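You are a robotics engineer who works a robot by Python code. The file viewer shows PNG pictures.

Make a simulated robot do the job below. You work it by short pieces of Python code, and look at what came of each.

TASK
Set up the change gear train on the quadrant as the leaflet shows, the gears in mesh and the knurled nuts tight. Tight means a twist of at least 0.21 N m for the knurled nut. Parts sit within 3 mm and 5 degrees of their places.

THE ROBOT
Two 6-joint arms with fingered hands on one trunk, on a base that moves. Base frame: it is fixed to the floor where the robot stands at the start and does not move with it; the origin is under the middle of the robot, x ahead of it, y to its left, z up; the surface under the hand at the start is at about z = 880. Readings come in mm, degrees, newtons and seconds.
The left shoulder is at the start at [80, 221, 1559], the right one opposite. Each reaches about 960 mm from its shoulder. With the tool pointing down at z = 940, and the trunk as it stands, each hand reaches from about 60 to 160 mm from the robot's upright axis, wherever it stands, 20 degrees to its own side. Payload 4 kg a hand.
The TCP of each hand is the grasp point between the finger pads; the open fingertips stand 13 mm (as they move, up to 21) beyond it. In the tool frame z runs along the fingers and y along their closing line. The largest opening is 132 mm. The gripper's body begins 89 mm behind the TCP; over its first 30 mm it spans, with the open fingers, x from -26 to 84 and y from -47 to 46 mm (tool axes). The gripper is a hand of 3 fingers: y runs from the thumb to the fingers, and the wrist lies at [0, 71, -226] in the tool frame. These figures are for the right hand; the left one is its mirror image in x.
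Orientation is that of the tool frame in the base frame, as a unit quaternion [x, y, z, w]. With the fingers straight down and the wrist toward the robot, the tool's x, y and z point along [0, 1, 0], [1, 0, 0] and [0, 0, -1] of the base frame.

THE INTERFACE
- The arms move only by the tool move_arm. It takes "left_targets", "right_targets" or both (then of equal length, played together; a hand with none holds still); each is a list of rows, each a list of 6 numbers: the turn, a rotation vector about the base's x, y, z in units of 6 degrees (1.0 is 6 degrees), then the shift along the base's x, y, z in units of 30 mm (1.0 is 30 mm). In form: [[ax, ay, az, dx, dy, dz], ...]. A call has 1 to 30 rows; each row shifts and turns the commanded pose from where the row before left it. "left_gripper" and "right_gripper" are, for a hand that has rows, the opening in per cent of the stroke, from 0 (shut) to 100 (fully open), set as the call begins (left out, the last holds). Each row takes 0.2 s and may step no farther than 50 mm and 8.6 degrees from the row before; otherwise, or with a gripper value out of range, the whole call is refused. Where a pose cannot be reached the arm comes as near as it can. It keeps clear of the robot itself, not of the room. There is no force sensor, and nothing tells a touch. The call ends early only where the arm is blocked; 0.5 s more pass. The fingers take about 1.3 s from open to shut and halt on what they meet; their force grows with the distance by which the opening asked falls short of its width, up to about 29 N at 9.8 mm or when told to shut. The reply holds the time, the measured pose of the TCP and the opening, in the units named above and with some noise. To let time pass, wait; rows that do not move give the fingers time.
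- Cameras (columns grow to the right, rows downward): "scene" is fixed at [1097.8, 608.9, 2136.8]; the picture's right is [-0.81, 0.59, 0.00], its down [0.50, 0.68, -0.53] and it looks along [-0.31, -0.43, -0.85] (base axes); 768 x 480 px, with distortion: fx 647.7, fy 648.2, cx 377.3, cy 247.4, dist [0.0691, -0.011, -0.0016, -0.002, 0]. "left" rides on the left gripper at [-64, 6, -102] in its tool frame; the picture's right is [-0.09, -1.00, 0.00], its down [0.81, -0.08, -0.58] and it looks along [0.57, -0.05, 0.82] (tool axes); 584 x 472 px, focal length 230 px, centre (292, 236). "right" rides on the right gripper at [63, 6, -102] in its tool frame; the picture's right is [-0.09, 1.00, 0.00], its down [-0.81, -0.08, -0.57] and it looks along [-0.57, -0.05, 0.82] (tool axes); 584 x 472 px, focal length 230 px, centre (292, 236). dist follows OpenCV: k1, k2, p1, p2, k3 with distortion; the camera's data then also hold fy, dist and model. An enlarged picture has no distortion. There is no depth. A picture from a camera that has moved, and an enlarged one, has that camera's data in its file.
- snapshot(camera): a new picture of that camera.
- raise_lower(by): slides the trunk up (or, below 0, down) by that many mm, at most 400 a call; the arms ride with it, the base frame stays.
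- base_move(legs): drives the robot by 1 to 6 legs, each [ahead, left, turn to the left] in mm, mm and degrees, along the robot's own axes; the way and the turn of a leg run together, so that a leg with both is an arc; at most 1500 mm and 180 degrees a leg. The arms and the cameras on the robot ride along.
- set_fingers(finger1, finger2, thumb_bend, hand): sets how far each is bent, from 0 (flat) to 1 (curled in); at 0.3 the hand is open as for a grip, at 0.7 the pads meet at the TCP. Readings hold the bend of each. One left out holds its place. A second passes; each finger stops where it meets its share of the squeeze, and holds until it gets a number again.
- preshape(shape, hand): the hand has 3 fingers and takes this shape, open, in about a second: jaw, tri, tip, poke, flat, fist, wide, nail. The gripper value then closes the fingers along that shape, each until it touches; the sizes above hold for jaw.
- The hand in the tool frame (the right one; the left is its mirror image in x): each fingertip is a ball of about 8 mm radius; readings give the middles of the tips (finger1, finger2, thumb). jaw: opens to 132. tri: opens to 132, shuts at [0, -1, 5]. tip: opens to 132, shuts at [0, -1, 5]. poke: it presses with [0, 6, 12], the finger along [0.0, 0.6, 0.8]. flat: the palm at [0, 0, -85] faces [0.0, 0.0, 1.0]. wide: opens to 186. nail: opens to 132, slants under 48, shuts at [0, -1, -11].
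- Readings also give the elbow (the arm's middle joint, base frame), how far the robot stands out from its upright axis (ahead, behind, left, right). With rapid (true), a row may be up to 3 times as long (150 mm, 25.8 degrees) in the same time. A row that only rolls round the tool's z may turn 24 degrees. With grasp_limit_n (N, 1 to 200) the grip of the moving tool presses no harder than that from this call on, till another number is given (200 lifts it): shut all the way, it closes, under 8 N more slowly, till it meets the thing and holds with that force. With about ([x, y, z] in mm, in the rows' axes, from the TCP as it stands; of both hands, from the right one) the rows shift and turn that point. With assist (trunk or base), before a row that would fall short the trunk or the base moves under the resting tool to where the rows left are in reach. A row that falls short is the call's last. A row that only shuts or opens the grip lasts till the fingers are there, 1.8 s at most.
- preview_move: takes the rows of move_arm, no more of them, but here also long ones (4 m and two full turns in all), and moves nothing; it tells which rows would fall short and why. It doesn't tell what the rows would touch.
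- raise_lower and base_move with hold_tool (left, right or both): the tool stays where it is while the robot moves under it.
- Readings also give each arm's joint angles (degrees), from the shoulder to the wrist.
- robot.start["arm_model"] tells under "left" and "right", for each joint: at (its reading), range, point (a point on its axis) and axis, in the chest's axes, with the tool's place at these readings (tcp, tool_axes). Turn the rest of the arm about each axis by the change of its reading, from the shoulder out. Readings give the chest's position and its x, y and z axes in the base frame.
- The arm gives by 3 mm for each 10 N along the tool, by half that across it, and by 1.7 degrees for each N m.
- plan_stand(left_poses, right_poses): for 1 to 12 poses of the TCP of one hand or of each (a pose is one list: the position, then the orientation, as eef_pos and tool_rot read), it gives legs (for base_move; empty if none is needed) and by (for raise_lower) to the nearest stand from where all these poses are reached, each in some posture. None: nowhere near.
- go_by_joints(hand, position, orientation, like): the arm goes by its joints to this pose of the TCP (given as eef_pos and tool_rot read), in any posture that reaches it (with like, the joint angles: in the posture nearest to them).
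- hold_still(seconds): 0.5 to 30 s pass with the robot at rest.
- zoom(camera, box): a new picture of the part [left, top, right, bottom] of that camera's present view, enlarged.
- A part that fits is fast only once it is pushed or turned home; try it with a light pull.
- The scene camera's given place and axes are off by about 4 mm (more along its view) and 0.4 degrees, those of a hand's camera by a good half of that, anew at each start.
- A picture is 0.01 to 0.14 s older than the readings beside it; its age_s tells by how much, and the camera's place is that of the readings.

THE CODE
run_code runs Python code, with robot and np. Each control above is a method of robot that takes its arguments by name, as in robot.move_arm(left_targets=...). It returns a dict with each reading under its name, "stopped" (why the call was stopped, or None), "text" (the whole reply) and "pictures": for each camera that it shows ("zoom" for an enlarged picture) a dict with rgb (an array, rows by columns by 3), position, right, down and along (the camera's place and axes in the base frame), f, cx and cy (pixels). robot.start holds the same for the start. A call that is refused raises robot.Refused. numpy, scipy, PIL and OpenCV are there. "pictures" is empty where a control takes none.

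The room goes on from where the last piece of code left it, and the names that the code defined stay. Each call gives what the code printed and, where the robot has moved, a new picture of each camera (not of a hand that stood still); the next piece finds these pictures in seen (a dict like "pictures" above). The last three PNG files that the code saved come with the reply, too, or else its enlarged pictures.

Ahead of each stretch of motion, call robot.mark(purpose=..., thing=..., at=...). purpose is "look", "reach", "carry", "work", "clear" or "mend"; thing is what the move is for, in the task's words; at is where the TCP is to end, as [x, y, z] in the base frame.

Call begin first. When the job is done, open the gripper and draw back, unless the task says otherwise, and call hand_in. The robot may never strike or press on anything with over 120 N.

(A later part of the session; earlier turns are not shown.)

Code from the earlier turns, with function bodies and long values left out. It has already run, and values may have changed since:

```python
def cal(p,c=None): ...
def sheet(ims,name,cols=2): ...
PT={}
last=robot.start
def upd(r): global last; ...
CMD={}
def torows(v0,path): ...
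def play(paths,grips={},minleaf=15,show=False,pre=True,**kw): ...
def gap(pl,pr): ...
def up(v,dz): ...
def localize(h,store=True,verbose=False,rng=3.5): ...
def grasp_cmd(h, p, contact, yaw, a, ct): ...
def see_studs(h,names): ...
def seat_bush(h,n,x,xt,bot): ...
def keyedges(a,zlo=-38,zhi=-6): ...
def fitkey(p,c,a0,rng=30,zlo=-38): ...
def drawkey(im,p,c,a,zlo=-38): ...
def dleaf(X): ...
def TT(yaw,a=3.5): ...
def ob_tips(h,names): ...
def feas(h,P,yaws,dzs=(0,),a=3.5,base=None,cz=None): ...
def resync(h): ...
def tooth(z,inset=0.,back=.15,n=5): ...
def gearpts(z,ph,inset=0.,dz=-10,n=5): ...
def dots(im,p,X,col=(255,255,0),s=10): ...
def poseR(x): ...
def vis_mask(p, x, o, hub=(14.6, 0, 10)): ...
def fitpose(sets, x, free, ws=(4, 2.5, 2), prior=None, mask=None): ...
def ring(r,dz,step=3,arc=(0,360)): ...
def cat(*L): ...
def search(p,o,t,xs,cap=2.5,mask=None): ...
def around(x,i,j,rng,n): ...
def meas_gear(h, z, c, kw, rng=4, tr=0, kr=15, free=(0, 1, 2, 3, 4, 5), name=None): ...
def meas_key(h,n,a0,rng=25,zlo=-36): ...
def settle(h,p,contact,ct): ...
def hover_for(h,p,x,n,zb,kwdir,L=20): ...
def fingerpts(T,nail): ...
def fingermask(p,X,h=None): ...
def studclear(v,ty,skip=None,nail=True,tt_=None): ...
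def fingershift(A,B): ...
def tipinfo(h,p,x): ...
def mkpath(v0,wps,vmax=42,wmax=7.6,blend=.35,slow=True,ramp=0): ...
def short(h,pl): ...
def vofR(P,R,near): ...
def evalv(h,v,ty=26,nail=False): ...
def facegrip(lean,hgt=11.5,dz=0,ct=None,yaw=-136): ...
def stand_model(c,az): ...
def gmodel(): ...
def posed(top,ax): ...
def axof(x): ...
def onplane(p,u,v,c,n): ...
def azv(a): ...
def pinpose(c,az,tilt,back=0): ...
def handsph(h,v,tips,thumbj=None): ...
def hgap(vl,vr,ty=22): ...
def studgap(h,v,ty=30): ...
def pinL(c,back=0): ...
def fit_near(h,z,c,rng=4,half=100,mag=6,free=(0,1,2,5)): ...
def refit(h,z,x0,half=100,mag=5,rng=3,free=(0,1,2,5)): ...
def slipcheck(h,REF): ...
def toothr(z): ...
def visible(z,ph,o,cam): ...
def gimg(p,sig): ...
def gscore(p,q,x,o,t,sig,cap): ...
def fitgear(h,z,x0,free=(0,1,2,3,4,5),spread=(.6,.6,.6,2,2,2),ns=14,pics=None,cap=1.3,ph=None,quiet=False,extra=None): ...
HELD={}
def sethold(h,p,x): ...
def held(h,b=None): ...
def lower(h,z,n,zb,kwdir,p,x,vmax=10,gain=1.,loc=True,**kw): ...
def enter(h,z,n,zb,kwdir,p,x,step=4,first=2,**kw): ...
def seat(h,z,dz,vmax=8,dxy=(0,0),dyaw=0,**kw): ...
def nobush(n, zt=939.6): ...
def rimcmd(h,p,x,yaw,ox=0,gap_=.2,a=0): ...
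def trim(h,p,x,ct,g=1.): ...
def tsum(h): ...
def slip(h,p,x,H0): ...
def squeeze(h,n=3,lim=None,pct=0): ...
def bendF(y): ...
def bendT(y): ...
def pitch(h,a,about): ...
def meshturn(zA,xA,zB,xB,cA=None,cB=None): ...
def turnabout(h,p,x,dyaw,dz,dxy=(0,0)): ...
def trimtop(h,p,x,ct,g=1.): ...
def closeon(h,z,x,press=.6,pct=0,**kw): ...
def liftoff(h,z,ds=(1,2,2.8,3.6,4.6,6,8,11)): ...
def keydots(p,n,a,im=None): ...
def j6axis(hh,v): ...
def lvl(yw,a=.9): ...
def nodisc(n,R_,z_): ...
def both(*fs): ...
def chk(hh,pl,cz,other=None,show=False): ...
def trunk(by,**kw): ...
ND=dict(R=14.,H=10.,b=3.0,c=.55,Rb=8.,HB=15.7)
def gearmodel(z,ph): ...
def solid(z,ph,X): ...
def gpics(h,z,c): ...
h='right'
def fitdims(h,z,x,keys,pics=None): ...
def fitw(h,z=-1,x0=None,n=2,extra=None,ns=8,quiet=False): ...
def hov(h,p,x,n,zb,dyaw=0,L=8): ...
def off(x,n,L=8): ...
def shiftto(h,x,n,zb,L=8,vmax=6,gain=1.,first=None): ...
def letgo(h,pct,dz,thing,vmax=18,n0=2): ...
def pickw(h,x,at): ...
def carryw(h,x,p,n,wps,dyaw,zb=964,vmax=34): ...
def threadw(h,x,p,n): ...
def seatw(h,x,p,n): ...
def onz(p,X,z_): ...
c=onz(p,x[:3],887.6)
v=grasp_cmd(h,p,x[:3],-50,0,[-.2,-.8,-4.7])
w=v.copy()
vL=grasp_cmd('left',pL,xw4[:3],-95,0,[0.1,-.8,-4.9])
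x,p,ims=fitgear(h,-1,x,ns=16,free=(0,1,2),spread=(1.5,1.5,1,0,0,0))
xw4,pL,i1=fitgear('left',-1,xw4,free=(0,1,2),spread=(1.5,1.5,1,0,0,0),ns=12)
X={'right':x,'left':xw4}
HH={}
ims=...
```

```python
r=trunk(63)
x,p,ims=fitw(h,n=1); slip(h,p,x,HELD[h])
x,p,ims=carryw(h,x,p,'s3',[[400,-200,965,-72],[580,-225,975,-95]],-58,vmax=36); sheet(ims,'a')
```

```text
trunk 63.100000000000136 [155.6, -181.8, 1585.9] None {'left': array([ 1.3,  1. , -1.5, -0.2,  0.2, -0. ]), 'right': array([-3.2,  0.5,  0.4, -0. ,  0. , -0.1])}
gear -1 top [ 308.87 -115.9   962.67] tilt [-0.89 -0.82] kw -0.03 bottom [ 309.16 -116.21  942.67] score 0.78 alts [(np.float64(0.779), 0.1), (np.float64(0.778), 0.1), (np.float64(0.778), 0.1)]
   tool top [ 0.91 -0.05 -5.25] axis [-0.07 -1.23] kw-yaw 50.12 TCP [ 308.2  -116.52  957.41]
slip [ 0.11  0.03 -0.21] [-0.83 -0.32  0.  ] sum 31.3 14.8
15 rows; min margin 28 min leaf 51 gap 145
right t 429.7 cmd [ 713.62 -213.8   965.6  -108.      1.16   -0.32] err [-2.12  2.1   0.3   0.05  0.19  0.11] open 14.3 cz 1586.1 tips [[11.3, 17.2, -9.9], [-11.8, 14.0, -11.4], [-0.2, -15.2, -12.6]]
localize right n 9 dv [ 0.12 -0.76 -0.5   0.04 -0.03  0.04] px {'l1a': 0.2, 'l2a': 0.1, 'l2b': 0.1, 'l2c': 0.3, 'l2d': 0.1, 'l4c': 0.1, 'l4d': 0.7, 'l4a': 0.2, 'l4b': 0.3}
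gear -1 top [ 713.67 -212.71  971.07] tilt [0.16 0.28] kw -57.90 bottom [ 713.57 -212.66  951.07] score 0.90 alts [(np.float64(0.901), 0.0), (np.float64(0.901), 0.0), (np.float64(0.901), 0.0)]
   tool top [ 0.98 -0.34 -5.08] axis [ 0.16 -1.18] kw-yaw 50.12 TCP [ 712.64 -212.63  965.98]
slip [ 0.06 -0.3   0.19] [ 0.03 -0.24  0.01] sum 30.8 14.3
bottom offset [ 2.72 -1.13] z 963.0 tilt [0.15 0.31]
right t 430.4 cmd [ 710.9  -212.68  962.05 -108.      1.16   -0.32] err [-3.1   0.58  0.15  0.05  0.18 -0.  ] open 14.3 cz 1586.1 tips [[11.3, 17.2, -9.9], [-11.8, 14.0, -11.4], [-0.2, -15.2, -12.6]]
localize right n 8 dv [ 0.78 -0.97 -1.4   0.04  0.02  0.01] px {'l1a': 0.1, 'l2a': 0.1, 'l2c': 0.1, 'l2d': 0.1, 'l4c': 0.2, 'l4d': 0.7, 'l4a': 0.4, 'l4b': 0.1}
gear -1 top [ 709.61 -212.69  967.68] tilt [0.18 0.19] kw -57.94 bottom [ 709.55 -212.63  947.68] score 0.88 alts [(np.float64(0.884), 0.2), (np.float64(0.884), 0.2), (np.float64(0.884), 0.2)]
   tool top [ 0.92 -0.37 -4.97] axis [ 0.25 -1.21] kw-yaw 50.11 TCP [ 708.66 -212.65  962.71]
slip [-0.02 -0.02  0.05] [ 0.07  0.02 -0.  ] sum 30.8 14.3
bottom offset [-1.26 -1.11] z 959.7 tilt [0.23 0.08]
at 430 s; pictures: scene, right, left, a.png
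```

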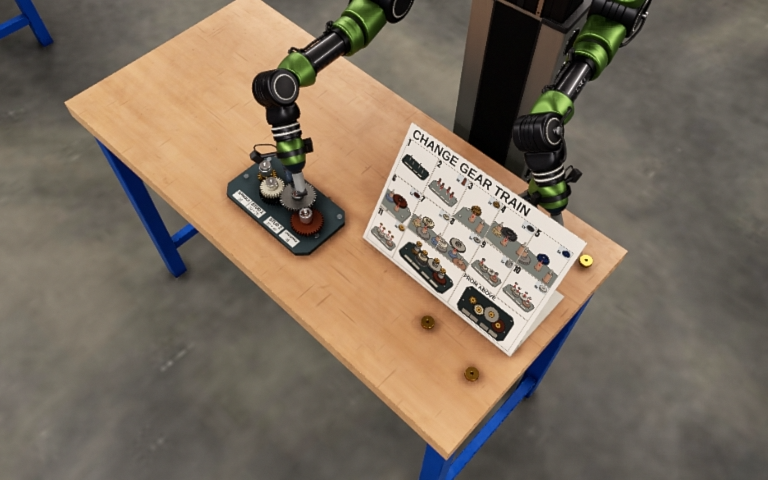

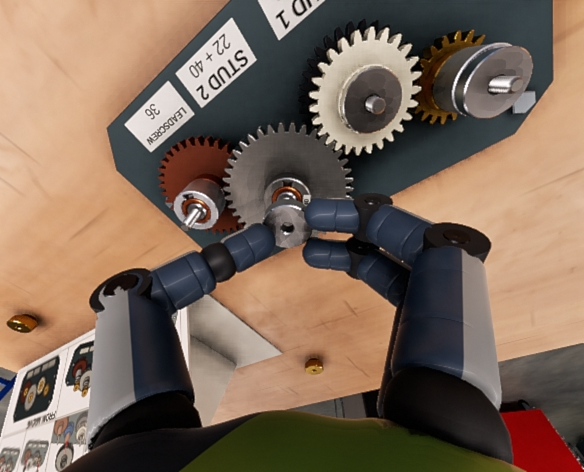

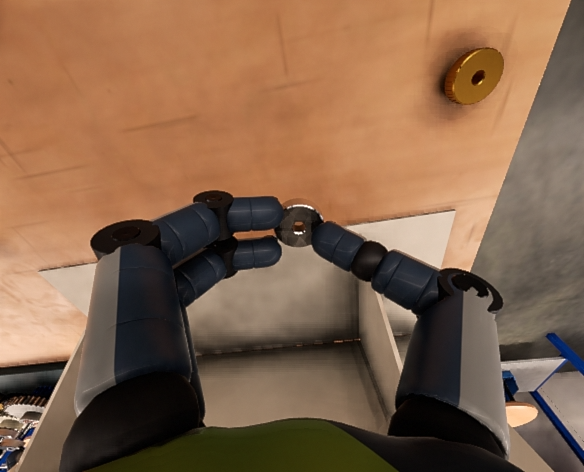

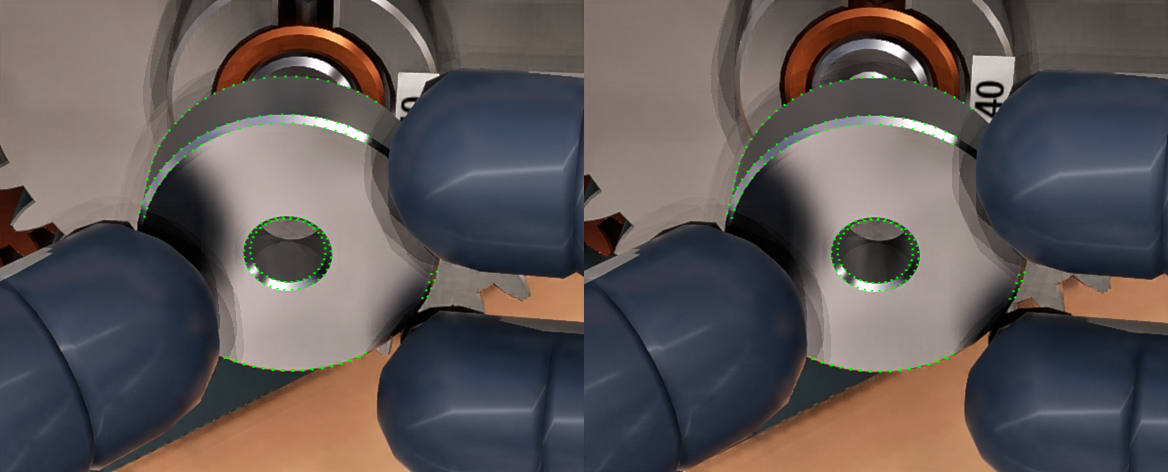

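```python
x,p,ims=threadw(h,x,p,'s3'); sheet(ims,'a')
```

```text
right t 430.9 cmd [ 712.04 -211.68  961.75 -108.      1.16   -0.32] err [-2.44 -0.12 -0.45  0.05  0.19  0.11] open 14.3 cz 1586.1 tips [[11.3, 17.2, -9.9], [-11.8, 14.0, -11.4], [-0.2, -15.2, -12.6]]
localize right n 9 dv [ 1.17 -0.63 -2.31  0.03 -0.02  0.01] px {'l1a': 0.3, 'l2a': 0.3, 'l2c': 0.2, 'l2d': 0.2, 'l4c': 0.2, 'l4d': 0.7, 'l4a': 0.2, 'l4b': 0.3, 'bolt': 0.3}
gear -1 top [ 710.7  -212.33  967.83] tilt [0.12 0.16] kw -57.89 bottom [ 710.64 -212.29  947.83] score 0.89 alts [(np.float64(0.889), 0.0), (np.float64(0.889), 0.0), (np.float64(0.889), 0.0)]
   tool top [ 0.93 -0.37 -5.01] axis [ 0.03 -1.26] kw-yaw 50.12 TCP [ 709.72 -212.28  962.82]
bottom offset [-0.22 -0.74] z 959.8 tilt [0.18 0.15]
right t 432.3 cmd [ 712.21 -211.08  951.93 -108.      1.16   -0.32] err [-2.91  1.38  2.47  0.05  0.19  0.11] open 14.3 cz 1586.1 tips [[11.3, 17.2, -9.9], [-11.8, 14.0, -11.4], [-0.2, -15.2, -12.6]]
localize right n 8 dv [ 0.81 -0.14 -2.19  0.01  0.01 -0.  ] px {'l1a': 0.2, 'l2a': 0.2, 'l2c': 0.2, 'l2d': 0.1, 'l4c': 0.3, 'l4d': 0.6, 'l4a': 0.4, 'l4b': 0.2}
gear -1 top [ 710.74 -210.71  959.23] tilt [-0.37 -0.07] kw -57.92 bottom [ 710.76 -210.84  939.23] score 0.88 alts [(np.float64(0.879), 0.4), (np.float64(0.879), 0.6), (np.float64(0.877), 0.9)]
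   tool top [ 0.84 -0.37 -4.85] axis [-0.31 -1.56] kw-yaw 50.12 TCP [ 709.84 -210.7   954.38]
slip [-0.11 -0.    0.15] [-0.23  0.4  -0.01] sum 30.8 14.3
bottom offset [-0.15  0.83] z 951.2 tilt [-0.15 -0.06]
at 432 s; pictures: scene, right, a.png
```

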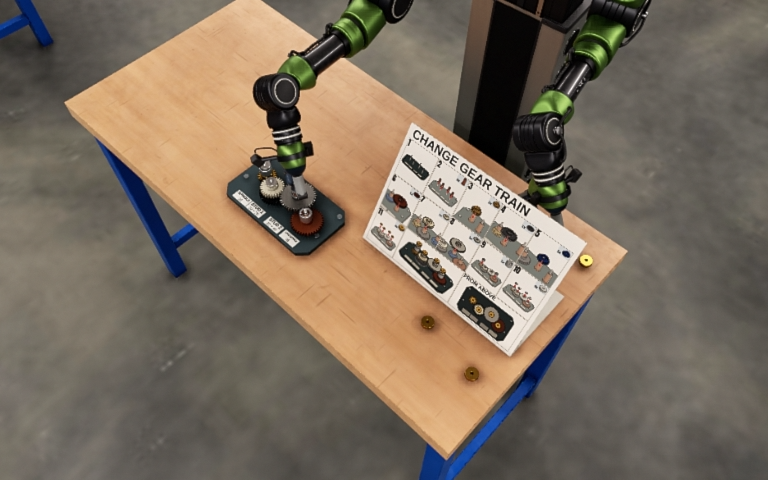

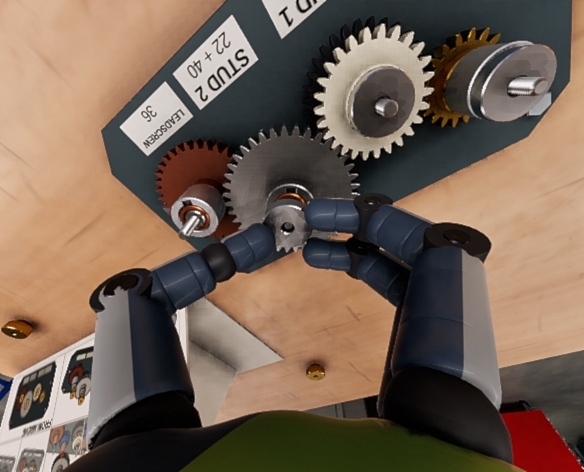

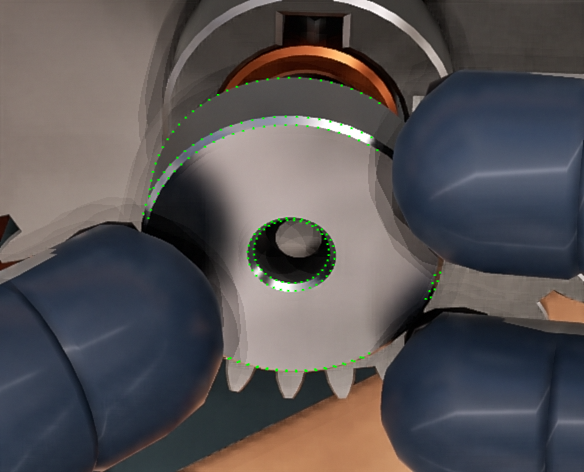

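```python
i1=seatw(h,x,p,'s3')
xl,pL,i2=fitw('left',n=1); slip('left',pL,xl,HELD['left'])
feas('right',[409,-123,896],[-105,-100,-90,-80,-60,-40],dzs=(0,35),a=0)
xn,pn,i3=fitgear('left',-2,[283,290,895.7,0,0,0],free=(0,1,2),spread=(4,4,1,0,0,0),ns=24)
xn4,pn,i4=fitgear('right',-2,[409,-123,895.7,0,0,0],free=(0,1),spread=(4,4,1,0,0,0),ns=24)
sheet(i1+i2+i3+i4,'a')
```

```text
right t 433.3 cmd [ 712.3  -211.58  940.19 -108.      1.25   -0.28] err [-3.2   1.68  1.11  0.06  0.1   0.07] open 14.3 cz 1586.1 tips [[11.3, 17.2, -9.9], [-11.8, 14.0, -11.4], [-0.2, -15.2, -12.6]]
right t 435.5 cmd [ 712.3  -211.58  968.19 -108.      0.      0.  ] err [-3.1   0.88  0.81  0.06  0.1  -0.13] open 24.3 cz 1586.1 tips [[11.5, 21.1, -9.3], [-12.3, 19.7, -10.7], [0.6, -20.5, -11.9]]
localize right n 9 dv [ 0.46 -0.92 -0.68  0.04 -0.01  0.04] px {'l1a': 0.2, 'l2a': 0.1, 'l2b': 0.1, 'l2c': 0.2, 'l2d': 0.0, 'l4c': 0.2, 'l4d': 0.7, 'l4a': 0.2, 'l4b': 0.2}
gear -1 top [ 710.74 -210.91  946.7 ] tilt [-0.31  0.18] kw 0.00 bottom [ 710.68 -211.01  926.7 ] score 0.89 alts [(np.float64(0.89), 0.3), (np.float64(0.89), 0.3), (np.float64(0.889), 0.4)]
   tool top [ 0.29 -0.83 23.32] axis [ 0.   -0.43] kw-yaw 108.03 TCP [ 710.23 -211.64  970.02]
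bottom offset [-0.17  0.61] z 938.7 tilt [-0.31  0.18]
gear -1 top [346.89 183.13 964.1 ] tilt [-1.01  0.63] kw -0.12 bottom [346.67 182.78 944.1 ] score 0.80 alts [(np.float64(0.804), 0.0), (np.float64(0.804), 0.0), (np.float64(0.803), 0.1)]
   tool top [-0.46 -0.09 -4.95] axis [ 0.46 -1.32] kw-yaw 95.22 TCP [347.33 183.02 959.15]
slip [ 0.12 -0.13  0.11] [-0.28 -0.57  0.01] sum 31.8 14.1
z+0  -105:m13/l16 -100:m22/l20 -90:m39/l16 -80:m43/l4 -60:m46/l-18 -40:m31/l-15
z+35  -105:m11/l22 -100:m20/l25 -90:m35/l16 -80:m38/l4 -60:m40/l-17 -40:m27/l-10
gear -2 top [284.84 290.68 896.86] tilt [0. 0.] kw 0.00 bottom [284.84 290.68 876.86] score 0.62 alts [(np.float64(0.623), 0.0), (np.float64(0.623), 0.0), (np.float64(0.623), 0.0)]
   tool top [ -72.17 -101.09   62.84] axis [-0.07 -0.26] kw-yaw 95.34 TCP [347.33 183.02 959.15]
gear -2 top [ 412.62 -122.85  895.7 ] tilt [0. 0.] kw 0.00 bottom [ 412.62 -122.85  875.7 ] score 0.91 alts [(np.float64(0.874), 0.0), (np.float64(0.874), 0.0), (np.float64(0.874), 0.0)]
   tool top [-310.37    7.8    74.72] axis [-0.08 -0.08] kw-yaw 108.03 TCP [ 710.23 -211.64  970.02]
at 435 s; pictures: scene, right, a.png
```

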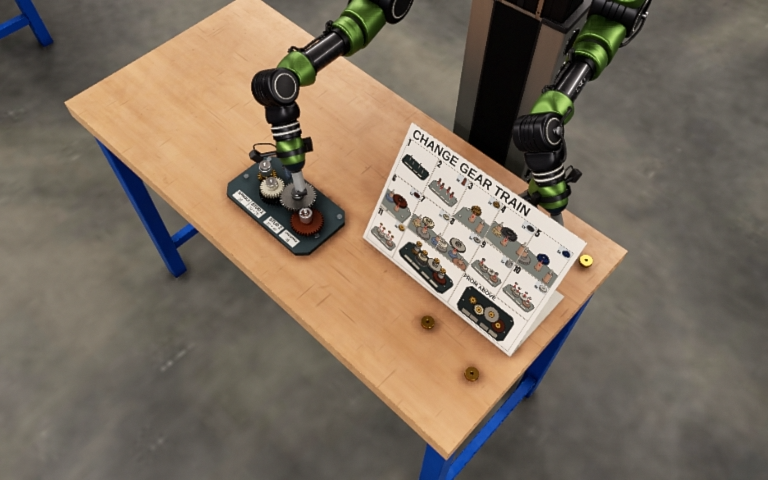

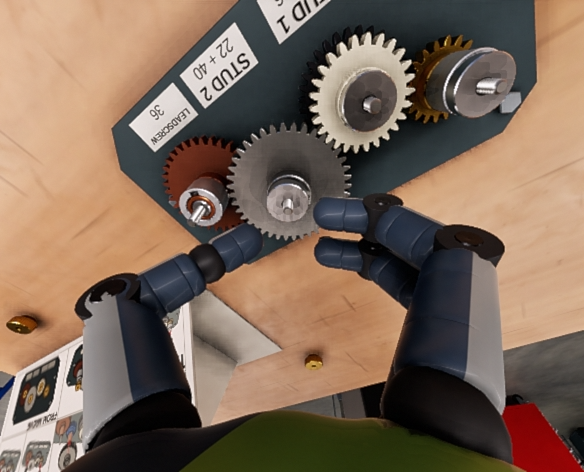

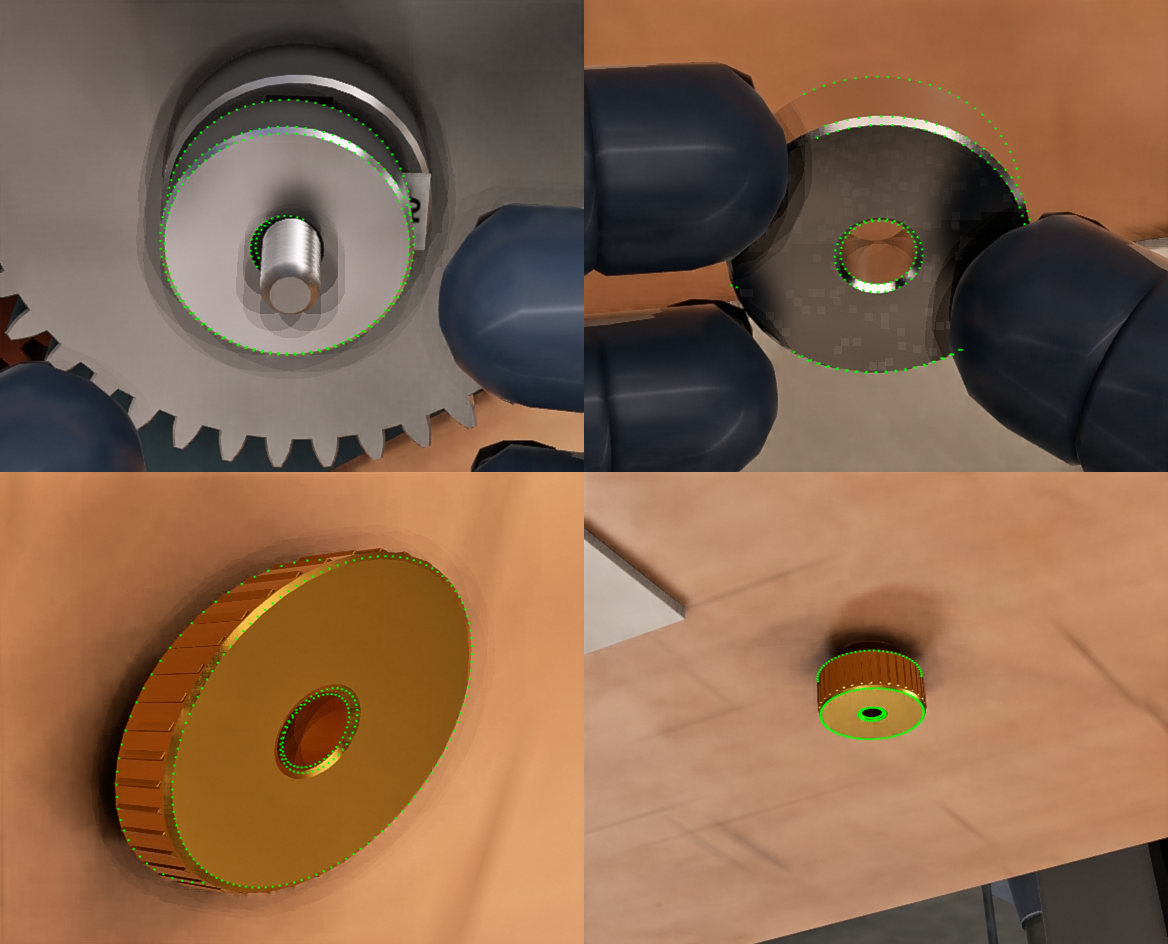

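```python
h='left'; x,p=xl,pL
sethold(h,p,x); H0=HELD[h]; v=hov(h,p,x,'s4',965,-52)
pl=mkpath(CMD[h],[np.r_[w,v[4:]*.5] for w in [[308,30,968,-120],[318,-100,972,-156],[410,-200,975,-166],[600,-222,980,-158]]]+[v],vmax=38,ramp=2); short(h,pl)
plR=mkpath(CMD['right'],[[690,-250,990,-110],[560,-440,1000,-120]]); print(gap(pl,plR))
robot.mark(purpose='carry',thing='washer',at=[float(PT['s4'][0]),float(PT['s4'][1]),943.])
r=play({h:pl,'right':plR})
localize(h); x,p,ims=fitw(h); slip(h,p,x,H0); bot=off(x,'s4'); sethold(h,p,x); sheet(ims,'a')
```

```text
23 rows; min margin 21 min leaf 36 gap -50
[335, 319, 288, 253, 214, 176, 142, 117, 97, 73, 55, 43, 42, 52, 67, 84, 102, 101, 103, 116, 136, 150, 158]
left t 441.4 cmd [ 722.68 -155.93  969.14 -147.      0.12   -1.19] err [ 2.92 -1.07 -3.44 -0.64 -0.22  0.06] open 13.7 cz 1586.4 tips [[-11.8, 15.6, -11.4], [12.0, 14.6, -11.1], [0.1, -16.4, -12.9]]
right t 441.4 cmd [ 560. -440. 1000. -120.    0.    0.] err [-3.5   2.4  -1.6   0.23  0.14  0.08] open 24.3 cz 1586.4 tips [[11.5, 21.1, -9.3], [-12.3, 19.7, -10.7], [0.6, -20.5, -11.9]]
localize left n 9 dv [ 0.67 -0.25 -0.49 -0.01  0.01 -0.  ] px {'l0a': 0.5, 'l1a': 0.1, 'l1b': 0.3, 'l2a': 0.3, 'l2b': 0.2, 'l4c': 0.3, 'l4d': 0.2, 'l4a': 0.1, 'l4b': 0.1}
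gear -1 top [ 727.15 -156.86  971.05] tilt [-0.52  2.48] kw -52.28 bottom [ 726.28 -157.04  951.07] score 0.92 alts [(np.float64(0.916), 0.0), (np.float64(0.916), 0.0), (np.float64(0.916), 0.0)]
   tool top [-0.04 -0.34 -4.52] axis [ 1.64 -3.34] kw-yaw 95.22 TCP [ 726.98 -157.08  966.52]
slip [ 0.42 -0.25  0.42] [-2.03 -1.18  0.  ] sum 31.5 13.7
bottom offset [ 0.68 -1.49] z 963.1 tilt [-0.53  2.48]
at 441 s; pictures: scene, right, left, a.png
```

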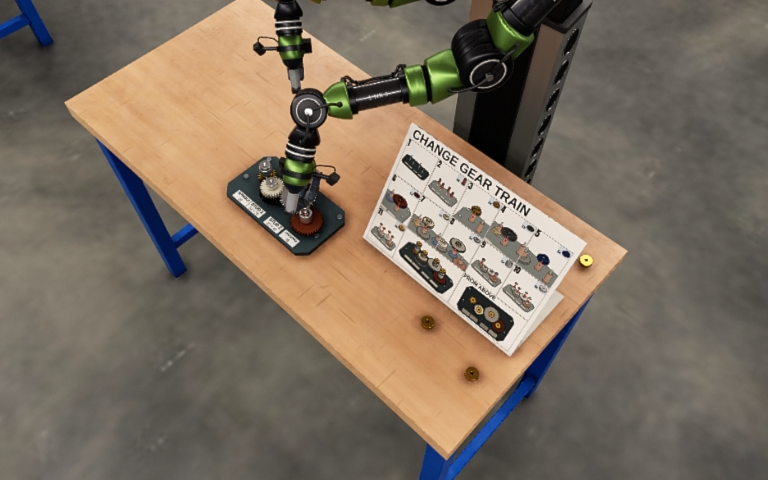

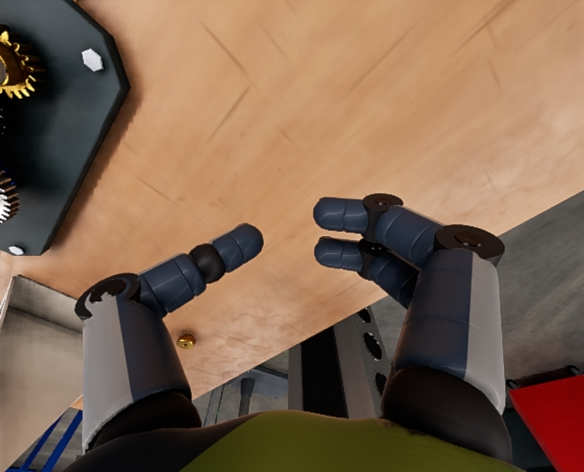

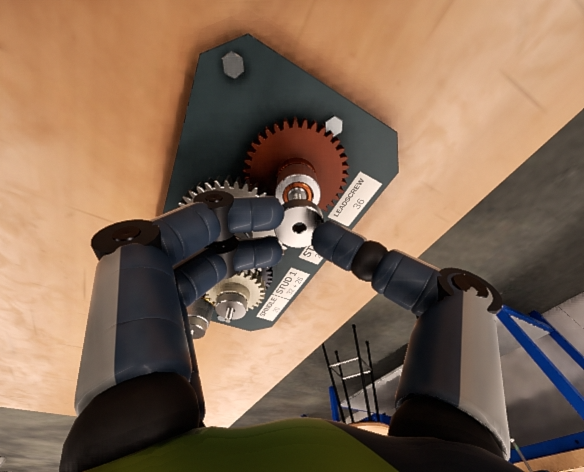

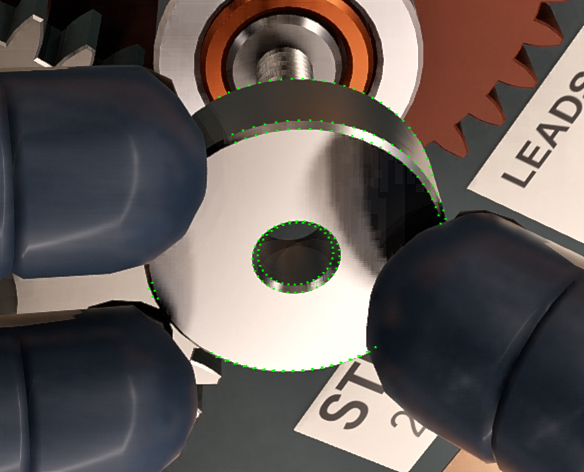

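```python
v=hov(h,p,x,'s4',960)
r=play({h:mkpath(CMD[h],[v],vmax=3,wmax=1.5,slow=False)},pre=False)
localize(h); x,p,ims=fitw(h); off(x,'s4'); sethold(h,p,x)
x,p,i2=threadw(h,x,p,'s4'); sheet(ims+i2,'a')
```

```text
left t 442.3 cmd [ 721.85 -154.47  966.08 -147.      0.65   -3.67] err [ 2.95  0.37 -2.18 -0.54 -0.23 -0.09] open 13.7 cz 1586.4 tips [[-11.8, 15.6, -11.4], [12.0, 14.6, -11.1], [0.1, -16.4, -12.9]]
localize left n 8 dv [ 0.94 -0.48 -1.13 -0.    0.02 -0.01] px {'l0a': 0.5, 'l1a': 0.2, 'l1b': 0.2, 'l2a': 0.5, 'l2b': 0.3, 'l4d': 6.9, 'l4a': 0.5, 'l4b': 0.2}
gear -1 top [ 725.67 -153.93  968.98] tilt [ 0.29 -0.05] kw -52.21 bottom [ 725.68 -153.83  948.98] score 0.91 alts [(np.float64(0.907), 0.0), (np.float64(0.907), 0.2), (np.float64(0.906), 0.2)]
   tool top [-0.   -0.38 -4.44] axis [ 1.82 -3.11] kw-yaw 95.22 TCP [ 725.63 -154.1   964.52]
bottom offset [-0.44  1.55] z 961.0 tilt [ 0.28 -0.08]
left t 442.9 cmd [ 722.25 -155.86  965.78 -147.      0.65   -3.67] err [ 3.25  0.76 -1.58 -0.54 -0.13 -0.15] open 13.7 cz 1586.4 tips [[-11.8, 15.6, -11.4], [12.0, 14.6, -11.1], [0.1, -16.4, -12.9]]
localize left n 9 dv [ 1.54  0.32 -0.26 -0.01  0.02  0.04] px {'l0a': 0.0, 'l1a': 0.1, 'l1b': 0.3, 'l2a': 0.3, 'l2b': 0.2, 'l4c': 0.3, 'l4d': 1.6, 'l4a': 0.3, 'l4b': 0.4}
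gear -1 top [ 726.96 -154.61  968.42] tilt [ 0.43 -0.56] kw -52.29 bottom [ 727.15 -154.46  948.42] score 0.91 alts [(np.float64(0.907), 0.2), (np.float64(0.906), 0.3), (np.float64(0.906), 0.3)]
   tool top [ 0.   -0.33 -4.45] axis [ 1.76 -2.6 ] kw-yaw 95.22 TCP [ 726.97 -154.76  963.96]
bottom offset [0.89 0.88] z 960.4 tilt [ 0.27 -0.42]
left t 443.4 cmd [ 721.44 -156.65  965.48 -147.      0.65   -3.67] err [ 4.46  0.55 -1.48 -0.54 -0.13 -0.15] open 13.8 cz 1586.4 tips [[-11.8, 15.6, -11.4], [12.0, 14.6, -11.1], [0.1, -16.4, -12.9]]
localize left n 9 dv [ 0.86 -0.77 -0.47  0.01  0.03 -0.02] px {'l0a': 0.4, 'l1a': 0.2, 'l1b': 0.3, 'l2a': 0.3, 'l2b': 0.3, 'l4c': 0.4, 'l4d': 0.2, 'l4a': 0.2, 'l4b': 0.2}
gear -1 top [ 725.76 -155.72  968.62] tilt [ 0.14 -0.66] kw -52.30 bottom [ 725.99 -155.67  948.62] score 0.90 alts [(np.float64(0.901), 0.0), (np.float64(0.901), 0.1), (np.float64(0.901), 0.1)]
   tool top [ 0.01 -0.3  -4.42] axis [ 1.5  -2.76] kw-yaw 95.22 TCP [ 725.8  -155.84  964.19]
bottom offset [-0.27 -0.26] z 960.6 tilt [ 0.14 -0.67]
left t 445.1 cmd [ 721.65 -156.45  954.86 -147.      0.65   -3.67] err [ 2.05 -0.35 -1.26 -0.54 -0.29 -0.19] open 13.7 cz 1586.4 tips [[-11.8, 15.6, -11.4], [12.0, 14.6, -11.1], [0.1, -16.4, -12.9]]
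localize left n 8 dv [ 0.77 -1.2  -0.25  0.05  0.02  0.02] px {'l1a': 0.1, 'l1b': 0.6, 'l2a': 0.4, 'l2b': 0.3, 'l4c': 30.6, 'l4d': 25.9, 'l4a': 0.5, 'l4b': 0.1}
gear -1 top [ 725.55 -155.8   958.22] tilt [ 0.15 -0.77] kw -52.22 bottom [ 725.82 -155.75  938.22] score 0.98 alts [(np.float64(0.978), 0.0), (np.float64(0.978), 0.0), (np.float64(0.978), 0.0)]
   tool top [-0.05 -0.4  -4.59] axis [ 1.43 -2.66] kw-yaw 95.22 TCP [ 725.54 -156.02  953.62]
slip [-0.04 -0.02 -0.15] [ 0.41  0.34 -0.01] sum 31.5 13.7
bottom offset [-0.47 -0.34] z 950.2 tilt [ 0.17 -0.74]
at 445 s; pictures: scene, left, a.png
```

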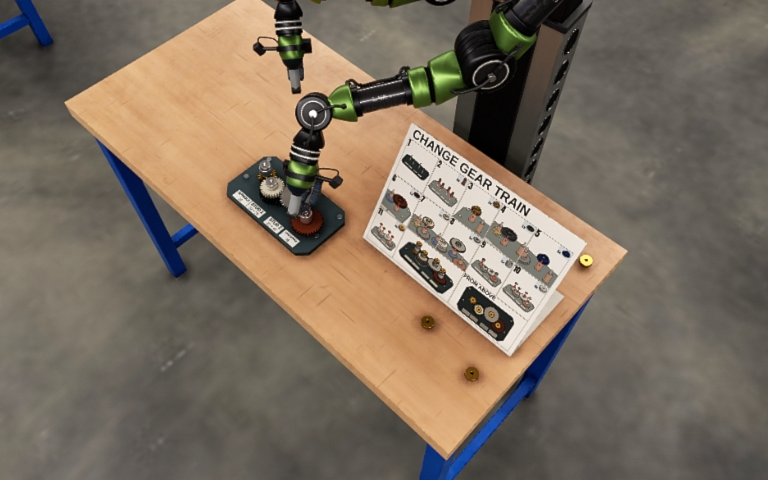

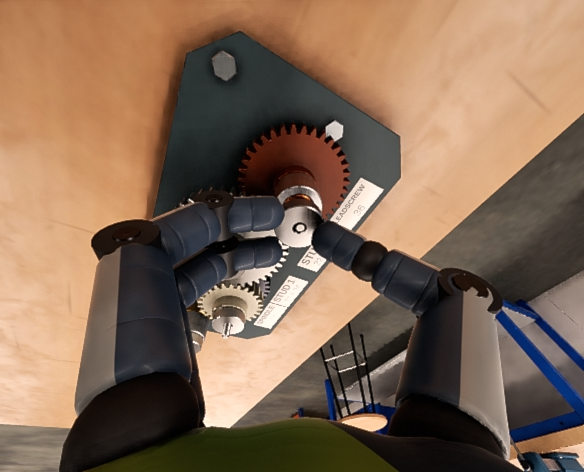

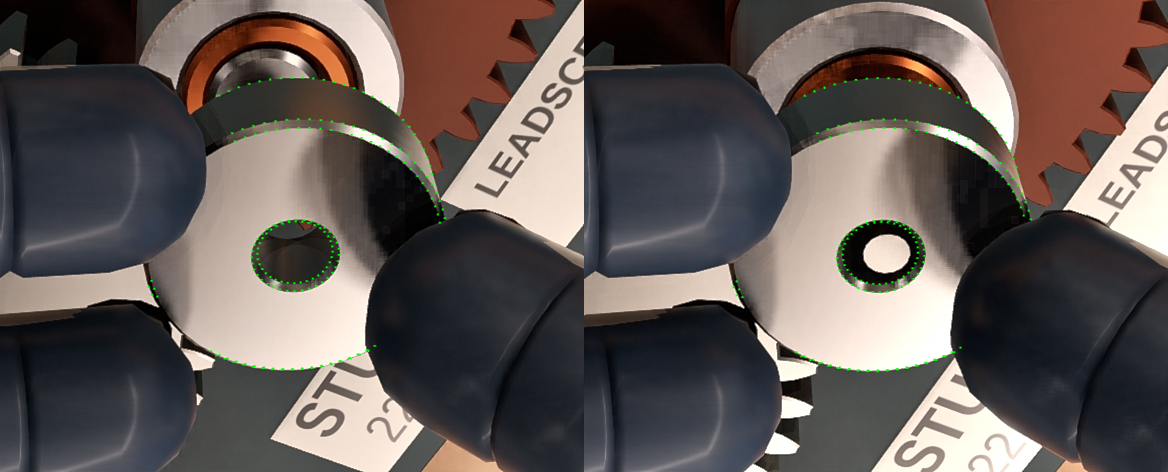

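```python
i1=seatw(h,x,p,'s4'); sheet(i1,'a')
for n,P in (('n1',[659.4,201.5]),('n2',[659.4,342.2]),('n3',[284.8,290.7])):
    print(n); feas('left',[*P,895.5],list(range(-180,180,15)),dzs=(0,30,70),a=0)
for n in ('s1','s2','s3','s4'):
    print(n,'right'); feas('right',[*PT[n][:2],966],list(range(-180,180,15)),dzs=(0,),a=0)
    print(n,'left'); feas('left',[*PT[n][:2],970],list(range(-180,180,15)),dzs=(0,),a=0)
```

```text
left t 446.0 cmd [ 721.96 -156.24  944.14 -147.      0.55   -3.22] err [ 1.74  0.84  0.16 -0.64  0.25 -0.09] open 13.7 cz 1586.4 tips [[-11.8, 15.6, -11.4], [12.0, 14.6, -11.1], [0.1, -16.4, -12.9]]
left t 448.1 cmd [ 721.96 -156.24  972.14 -147.      0.      0.  ] err [ 2.74  0.34 -1.04 -0.48  0.15 -0.21] open 24.2 cz 1586.4 tips [[-11.7, 20.6, -11.9], [12.4, 19.5, -9.8], [0.3, -21.7, -11.5]]
localize left n 9 dv [ 1.07 -0.49 -0.09  0.02  0.01  0.03] px {'l0a': 0.4, 'l1a': 0.1, 'l1b': 0.4, 'l2a': 0.4, 'l2b': 0.4, 'l4c': 0.5, 'l4d': 21.1, 'l4a': 0.3, 'l4b': 0.1}
gear -1 top [ 725.72 -155.85  946.91] tilt [ 0.12 -0.08] kw 0.00 bottom [ 725.75 -155.81  926.91] score 0.92 alts [(np.float64(0.922), 0.0), (np.float64(0.922), 0.5), (np.float64(0.917), 0.5)]
   tool top [ 0.56 -0.53 23.9 ] axis [ 0.13 -0.09] kw-yaw 147.48 TCP [ 724.88 -155.68  970.81]
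bottom offset [-0.39 -0.4 ] z 938.9 tilt [ 0.12 -0.08]
n1
z+0  -180:m21/l-22 -165:m-4/l-21 -150:m15/l-23 -135:m38/l-23 -120:m56/l-14 -105:m51/l-10 -90:m42/l-8 -75:m34/l4 -60:m28/l20 -45:m25/l46 -30:-- -15:-- 0:-- 15:-- 30:-- 45:-- 60:-- 75:m21/l49 90:m27/l23 105:m33/l5 120:m40/l-5 135:m48/l-9 150:m57/l-16 165:m43/l-23
z+30  -180:m19/l-8 -165:m-4/l-8 -150:m13/l-8 -135:m34/l-9 -120:m52/l-4 -105:m46/l0 -90:m37/l0 -75:m29/l7 -60:m22/l17 -45:m17/l32 -30:m13/l48 -15:m12/l54 0:m13/l51 15:-- 30:m12/l52 45:m12/l57 60:m12/l52 75:m15/l35 90:m20/l20 105:m27/l8 120:m35/l1 135:m44/l1 150:m53/l-5 165:m39/l-8
z+70  -180:m16/l11 -165:m-5/l11 -150:m11/l11 -135:m31/l11 -120:m48/l14 -105:m41/l13 -90:m32/l11 -75:m23/l17 -60:m16/l22 -45:m9/l31 -30:m4/l40 -15:m0/l50 0:m-1/l58 15:m-2/l61 30:m-1/l59 45:m0/l52 60:m3/l43 75:m7/l34 90:m14/l25 105:m21/l18 120:m29/l14 135:m38/l15 150:m47/l14 165:m35/l11
n2
z+0  -180:m45/l0 -165:m21/l-2 -150:m-6/l-3 -135:m19/l-4 -120:m43/l-2 -105:m41/l7 -90:m34/l23 -75:m19/l57 -60:-- -45:-- -30:-- -15:-- 0:-- 15:-- 30:-- 45:-- 60:-- 75:-- 90:-- 105:-- 120:-- 135:m16/l52 150:m33/l18 165:m41/l5
z+30  -180:m40/l7 -165:m18/l6 -150:m-6/l5 -135:m16/l3 -120:m38/l3 -105:m51/l9 -90:m46/l20 -75:m38/l37 -60:m25/l65 -45:-- -30:-- -15:-- 0:-- 15:-- 30:-- 45:-- 60:-- 75:-- 90:-- 105:-- 120:m24/l60 135:m37/l33 150:m45/l17 165:m51/l10
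z+70  -180:m35/l19 -165:m15/l18 -150:m-6/l16 -135:m13/l15 -120:m34/l15 -105:m51/l19 -90:m44/l24 -75:m36/l35 -60:m29/l49 -45:m23/l71 -30:m18/l100 -15:-- 0:-- 15:-- 30:-- 45:-- 60:-- 75:-- 90:m14/l110 105:m23/l70 120:m28/l49 135:m35/l36 150:m43/l26 165:m52/l21
n3
z+0  -180:m38/l38 -165:m43/l37 -150:m41/l40 -135:m32/l46 -120:m3/l55 -105:m13/l64 -90:m40/l64 -75:m42/l57 -60:m44/l40 -45:m35/l23 -30:m25/l10 -15:m16/l0 0:m9/l-5 15:m2/l-6 30:m-2/l-1 45:m-5/l10 60:m-6/l26 75:m-6/l22 90:m-4/l18 105:m0/l19 120:m4/l26 135:m11/l40 150:m19/l48 165:m28/l41
z+30  -180:m35/l43 -165:m39/l42 -150:m38/l45 -135:m29/l51 -120:m2/l60 -105:m11/l69 -90:m37/l69 -75:m38/l62 -60:m40/l45 -45:m31/l28 -30:m21/l15 -15:m12/l5 0:m4/l0 15:m-1/l-1 30:m-6/l3 45:m-10/l15 60:m-11/l31 75:m-11/l27 90:m-9/l23 105:m-5/l24 120:m0/l31 135:m7/l45 150:m15/l53 165:m24/l46
z+70  -180:m30/l50 -165:m32/l49 -150:m30/l51 -135:m26/l57 -120:m1/l67 -105:m10/l76 -90:m30/l76 -75:m31/l72 -60:m32/l55 -45:m26/l40 -30:m16/l28 -15:m7/l20 0:m0/l15 15:m-7/l14 30:m-12/l18 45:m-16/l28 60:m-18/l42 75:m-18/l34 90:m-15/l30 105:m-11/l31 120:m-5/l37 135:m1/l51 150:m10/l59 165:m19/l53
s1 right
z+0  -180:m2/l213 -165:m3/l226 -150:m24/l239 -135:m42/l244 -120:m40/l247 -105:m31/l244 -90:m22/l236 -75:m13/l231 -60:m5/l230 -45:m0/l231 -30:m-5/l234 -15:m-9/l228 0:m-11/l221 15:m-11/l213 30:m-9/l204 45:m-5/l196 60:m0/l191 75:m6/l186 90:m14/l184 105:m23/l185 120:m32/l183 135:m41/l185 150:m41/l191 165:m23/l201
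s1 left
z+0  -180:-- -165:-- -150:-- -135:-- -120:-- -105:-- -90:-- -75:-- -60:-- -45:-- -30:-- -15:-- 0:-- 15:-- 30:-- 45:-- 60:-- 75:-- 90:-- 105:-- 120:m15/l115 135:m14/l97 150:m0/l99 165:m22/l113
s2 right
z+0  -180:m10/l182 -165:m-4/l196 -150:m16/l209 -135:m35/l220 -120:m45/l224 -105:m36/l215 -90:m27/l206 -75:m18/l200 -60:m10/l197 -45:m3/l197 -30:m-2/l200 -15:m-6/l206 0:m-8/l203 15:m-9/l194 30:m-8/l185 45:m-5/l176 60:m0/l169 75:m5/l163 90:m12/l159 105:m20/l158 120:m29/l159 135:m38/l158 150:m47/l163 165:m30/l171
s2 left
z+0  -180:m30/l87 -165:m16/l119 -150:-- -135:-- -120:-- -105:-- -90:-- -75:-- -60:-- -45:-- -30:-- -15:-- 0:-- 15:-- 30:-- 45:-- 60:-- 75:-- 90:-- 105:m13/l111 120:m29/l76 135:m19/l67 150:m-7/l66 165:m18/l73
s3 right
z+0  -180:m21/l131 -165:m0/l145 -150:m5/l159 -135:m25/l168 -120:m43/l163 -105:m40/l156 -90:m31/l146 -75:m22/l139 -60:m13/l134 -45:m5/l133 -30:m0/l136 -15:m-5/l142 0:m-9/l151 15:m-10/l140 30:m-10/l129 45:m-8/l123 60:m-4/l123 75:m0/l129 90:m7/l125 105:m15/l116 120:m24/l110 135:m33/l109 150:m42/l112 165:m40/l120
s3 left
z+0  -180:m31/l39 -165:m49/l46 -150:m47/l57 -135:m39/l71 -120:m27/l94 -105:-- -90:-- -75:-- -60:-- -45:-- -30:-- -15:-- 0:-- 15:-- 30:-- 45:-- 60:m12/l115 75:m34/l68 90:m43/l49 105:m50/l37 120:m40/l31 135:m20/l30 150:m-2/l32 165:m9/l35
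s4 right
z+0  -180:m28/l103 -165:m8/l115 -150:m-2/l127 -135:m18/l132 -120:m37/l138 -105:m45/l134 -90:m36/l129 -75:m27/l123 -60:m19/l116 -45:m11/l111 -30:m4/l110 -15:m0/l112 0:m-3/l118 15:m-5/l127 30:m-6/l123 45:m-5/l112 60:m-2/l105 75:m1/l105 90:m7/l101 105:m14/l97 120:m22/l96 135:m31/l89 150:m40/l89 165:m46/l94
s4 left
z+0  -180:m23/l29 -165:m42/l32 -150:m51/l36 -135:m43/l46 -120:m36/l63 -105:m23/l90 -90:-- -75:-- -60:-- -45:-- -30:-- -15:-- 0:-- 15:-- 30:-- 45:-- 60:m17/l109 75:m35/l68 90:m41/l49 105:m49/l36 120:m46/l29 135:m28/l25 150:m6/l25 165:m0/l27
at 448 s; pictures: scene, left, a.png
```

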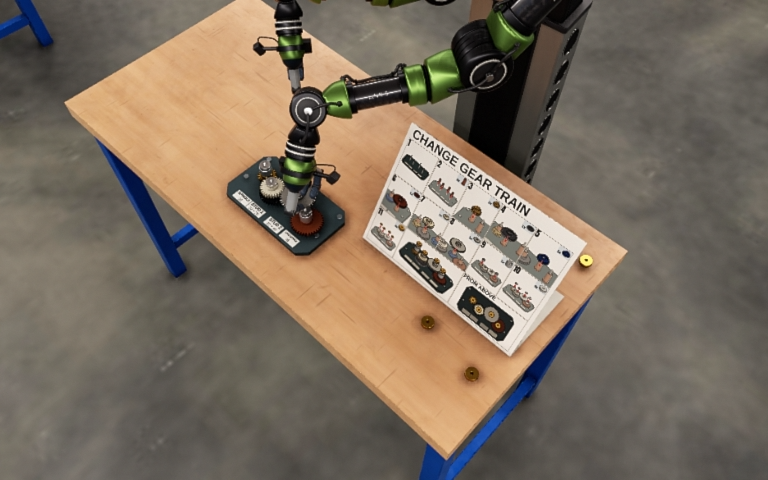

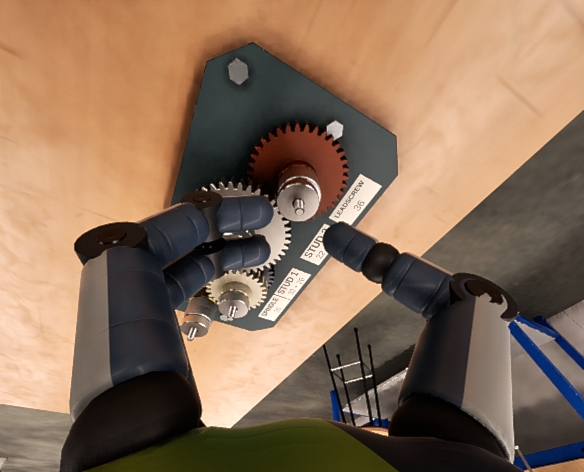

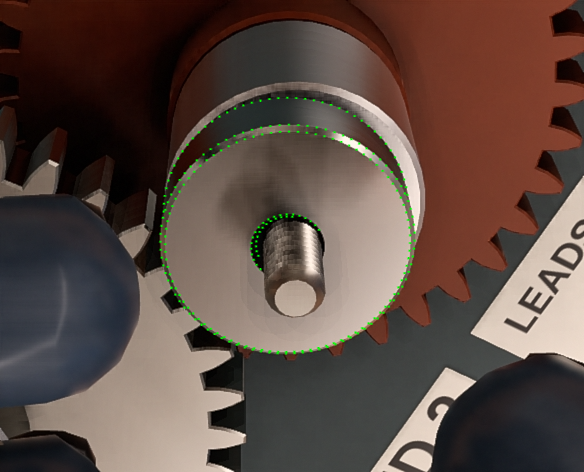

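```python
plL=mkpath(CMD['left'],[[765,-70,1012,-127],[745,100,1005,-82],[668,198,965,-52],[659.4,201.5,930,-48]],vmax=42); _=chk('left',plL,1586,None,True)
plR=mkpath(CMD['right'],[[440,-230,975,-104],[411,-135,945,-97],[413,-125,930,-97]],vmax=36)
plR=np.r_[[CMD['right']]*(len(plL)-len(plR)),plR]; _=chk('right',plR,1586,None,True); print(gap(plL,plR))
```

```text
[ 731. -139.  980. -143.] (47, 40, None, [-41.0, 29.0, 56.0, -38.0, -68.0, -109.0])
[ 746. -108.  995. -136.] (43, 48, None, [-37.0, 30.0, 56.0, -38.0, -72.0, -106.0])
[ 759.  -77. 1007. -128.] (40, 55, None, [-34.0, 32.0, 55.0, -39.0, -75.0, -103.0])
[ 762.  -48. 1011. -121.] (36, 56, None, [-32.0, 32.0, 55.0, -40.0, -79.0, -100.0])
[ 759.  -21. 1010. -114.] (33, 54, None, [-29.0, 32.0, 55.0, -40.0, -82.0, -96.0])
[ 756.    7. 1009. -107.] (30, 53, None, [-27.0, 32.0, 55.0, -40.0, -85.0, -92.0])
[ 753.   34. 1008.  -99.] (28, 54, None, [-24.0, 32.0, 55.0, -40.0, -87.0, -88.0])
[ 749.   62. 1007.  -92.] (25, 55, None, [-22.0, 33.0, 53.0, -40.0, -90.0, -85.0])
[ 743.   89. 1004.  -85.] (23, 56, None, [-19.0, 33.0, 53.0, -40.0, -92.0, -81.0])
[732. 114. 998. -78.] (20, 53, None, [-16.0, 33.0, 53.0, -39.0, -95.0, -77.0])
[715. 138. 989. -70.] (18, 46, None, [-14.0, 31.0, 54.0, -38.0, -97.0, -73.0])
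[696. 162. 980. -63.] (16, 39, None, [-11.0, 30.0, 54.0, -37.0, -99.0, -69.0])
[678. 186. 970. -56.] (14, 34, None, [-8.0, 28.0, 55.0, -36.0, -101.0, -65.0])
[663. 200. 944. -50.] (15, 30, None, [-6.0, 29.0, 50.0, -34.0, -100.0, -59.0])
[659. 202. 930. -48.] (17, 29, None, [-5.0, 30.0, 46.0, -34.0, -98.0, -56.0])
[ 560. -440. 1000. -120.] (20, 301, None, [44.0, -18.0, 116.0, 40.0, -95.0, 96.0])
[ 560. -440. 1000. -120.] (20, 301, None, [44.0, -18.0, 116.0, 40.0, -95.0, 96.0])
[ 560. -440. 1000. -120.] (20, 301, None, [44.0, -18.0, 116.0, 40.0, -95.0, 96.0])
[ 551. -424.  998. -119.] (21, 289, None, [42.0, -20.0, 117.0, 40.0, -94.0, 96.0])
[ 534. -395.  995. -117.] (24, 257, None, [38.0, -24.0, 119.0, 40.0, -91.0, 97.0])
[ 518. -366.  991. -114.] (26, 225, None, [32.0, -27.0, 121.0, 40.0, -88.0, 98.0])
[ 502. -338.  988. -112.] (25, 192, None, [25.0, -31.0, 122.0, 39.0, -83.0, 101.0])
[ 485. -309.  984. -110.] (24, 160, None, [16.0, -33.0, 123.0, 39.0, -78.0, 105.0])
[ 469. -280.  981. -108.] (24, 129, None, [6.0, -35.0, 123.0, 37.0, -71.0, 110.0])
[ 452. -251.  977. -106.] (24, 100, None, [-5.0, -36.0, 123.0, 35.0, -65.0, 117.0])
[ 438. -221.  971. -103.] (25, 72, None, [-17.0, -35.0, 122.0, 32.0, -59.0, 126.0])
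[ 428. -191.  963. -101.] (28, 47, None, [-27.0, -33.0, 119.0, 28.0, -55.0, 134.0])
[ 419. -160.  953.  -99.] (31, 31, None, [-35.0, -30.0, 116.0, 24.0, -52.0, 140.0])
[ 412. -131.  940.  -97.] (27, 28, None, [-41.0, -27.0, 112.0, 22.0, -50.0, 145.0])
[ 413. -125.  930.  -97.] (27, 24, None, [-42.0, -26.0, 109.0, 22.0, -49.0, 145.0])
[179, 213, 239, 249, 263, 272, 268, 257, 246, 233, 218, 204, 191, 181, 183]
at 448 s; pictures: none, as the robot has not moved
```

```python
robot.mark(purpose='reach',thing='knurled nut',at=[412.,-123.,896.])
r=upd(robot.preshape(shape='jaw',hand='right')); r=upd(robot.preshape(shape='jaw',hand='left'))
r=play({'left':plL,'right':plR},{'left':26,'right':26})
ND.update(b=3.25)
h='right'
x,p,ims=fitgear(h,-2,[412,-123,895.7,0,0,0],free=(0,1,2),spread=(3,3,1,0,0,0),ns=20)
xl,pL,i1=fitgear('left',-2,[659.4,201.5,895.7,0,0,0],free=(0,1,2),spread=(3,3,1,0,0,0),ns=20)
fitdims(h,-2,x,['H','b','c']); fitdims('left',-2,xl,['H','b','c'])
sheet(ims+i1,'a')
```

```text
right hand would fall short: row 6, 7, 8, 9, 10, 11, 12, 13, 14, 15 (row 6: the arm would meet the robot's body; short by 18.0 mm and 1.0 degrees; another posture of the arm reaches the last pose; with assist the robot looks for a place from which the rows are in reach)
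left fingertips at the last pose, as now bent (base frame): [[699.0, 142.0, 922.0], [717.0, 158.0, 922.0], [613.0, 256.0, 924.0]]
right fingertips at the last pose, as now bent (base frame): [[412.0, -199.0, 926.0], [388.0, -196.0, 925.0], [418.0, -50.0, 927.0]]
Traceback (most recent call last):
  File "code296", line 3, in <module>
    r=play({'left':plL,'right':plR},{'left':26,'right':26})
  File "code26", line 14, in play
    if 'fall short' in t: print(t); raise RuntimeError('short')
                                    ^^^^^^^^^^^^^^^^^^^^^^^^^^^
RuntimeError: short
at 450 s; pictures: scene, right, left
```

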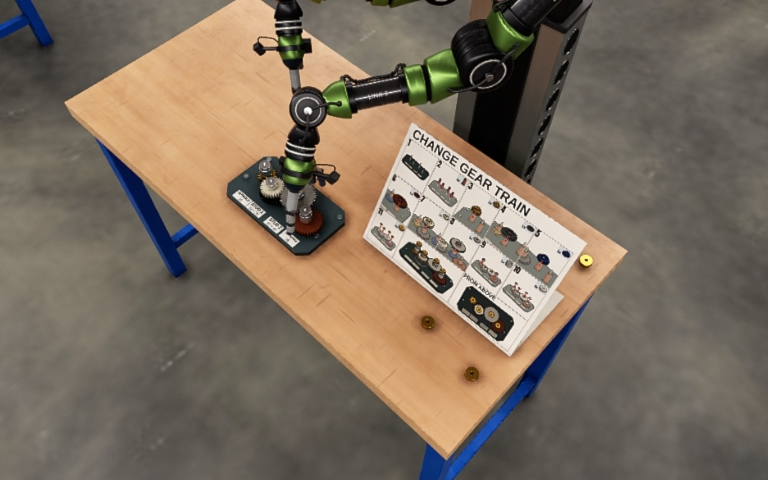

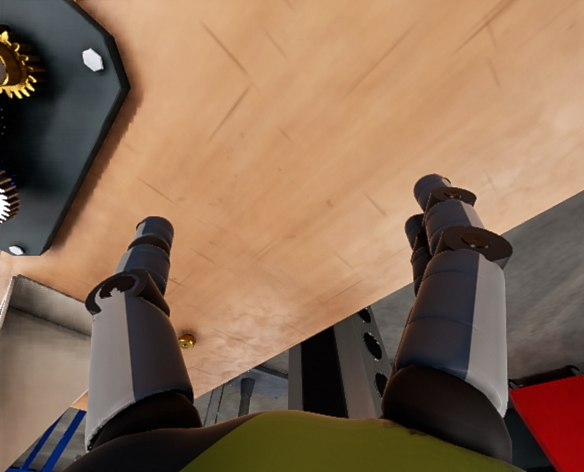

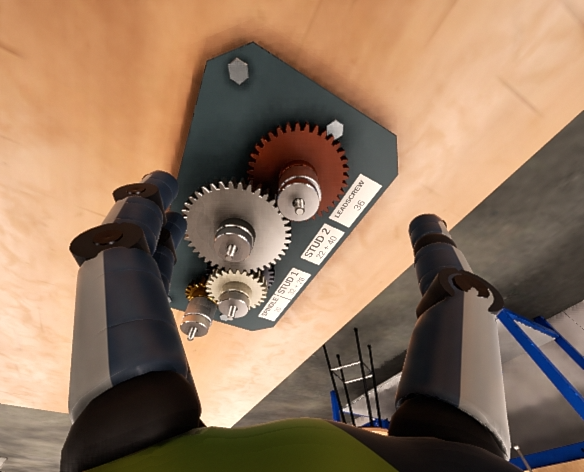

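```python
for wps in ([[555,-300,985,-102],[460,-195,965,-92],[413,-125,930,-95]],[[590,-290,985,-100],[470,-190,960,-88],[413,-125,930,-95]]):
    plR=mkpath(CMD['right'],wps,vmax=38); plR=np.r_[[CMD['right']]*(len(plL)-len(plR)),plR]
    t=robot.preview_move(left_targets=torows(CMD['left'],plL),right_targets=torows(CMD['right'],plR))['text']; print(t.split('\n')[0],min(gap(plL,plR)),min(o[1] for o in chk('right',plR,1586)))
    if 'fall short' not in t: break
```

```text
every row is in reach 179 20
at 450 s; pictures: scene
```

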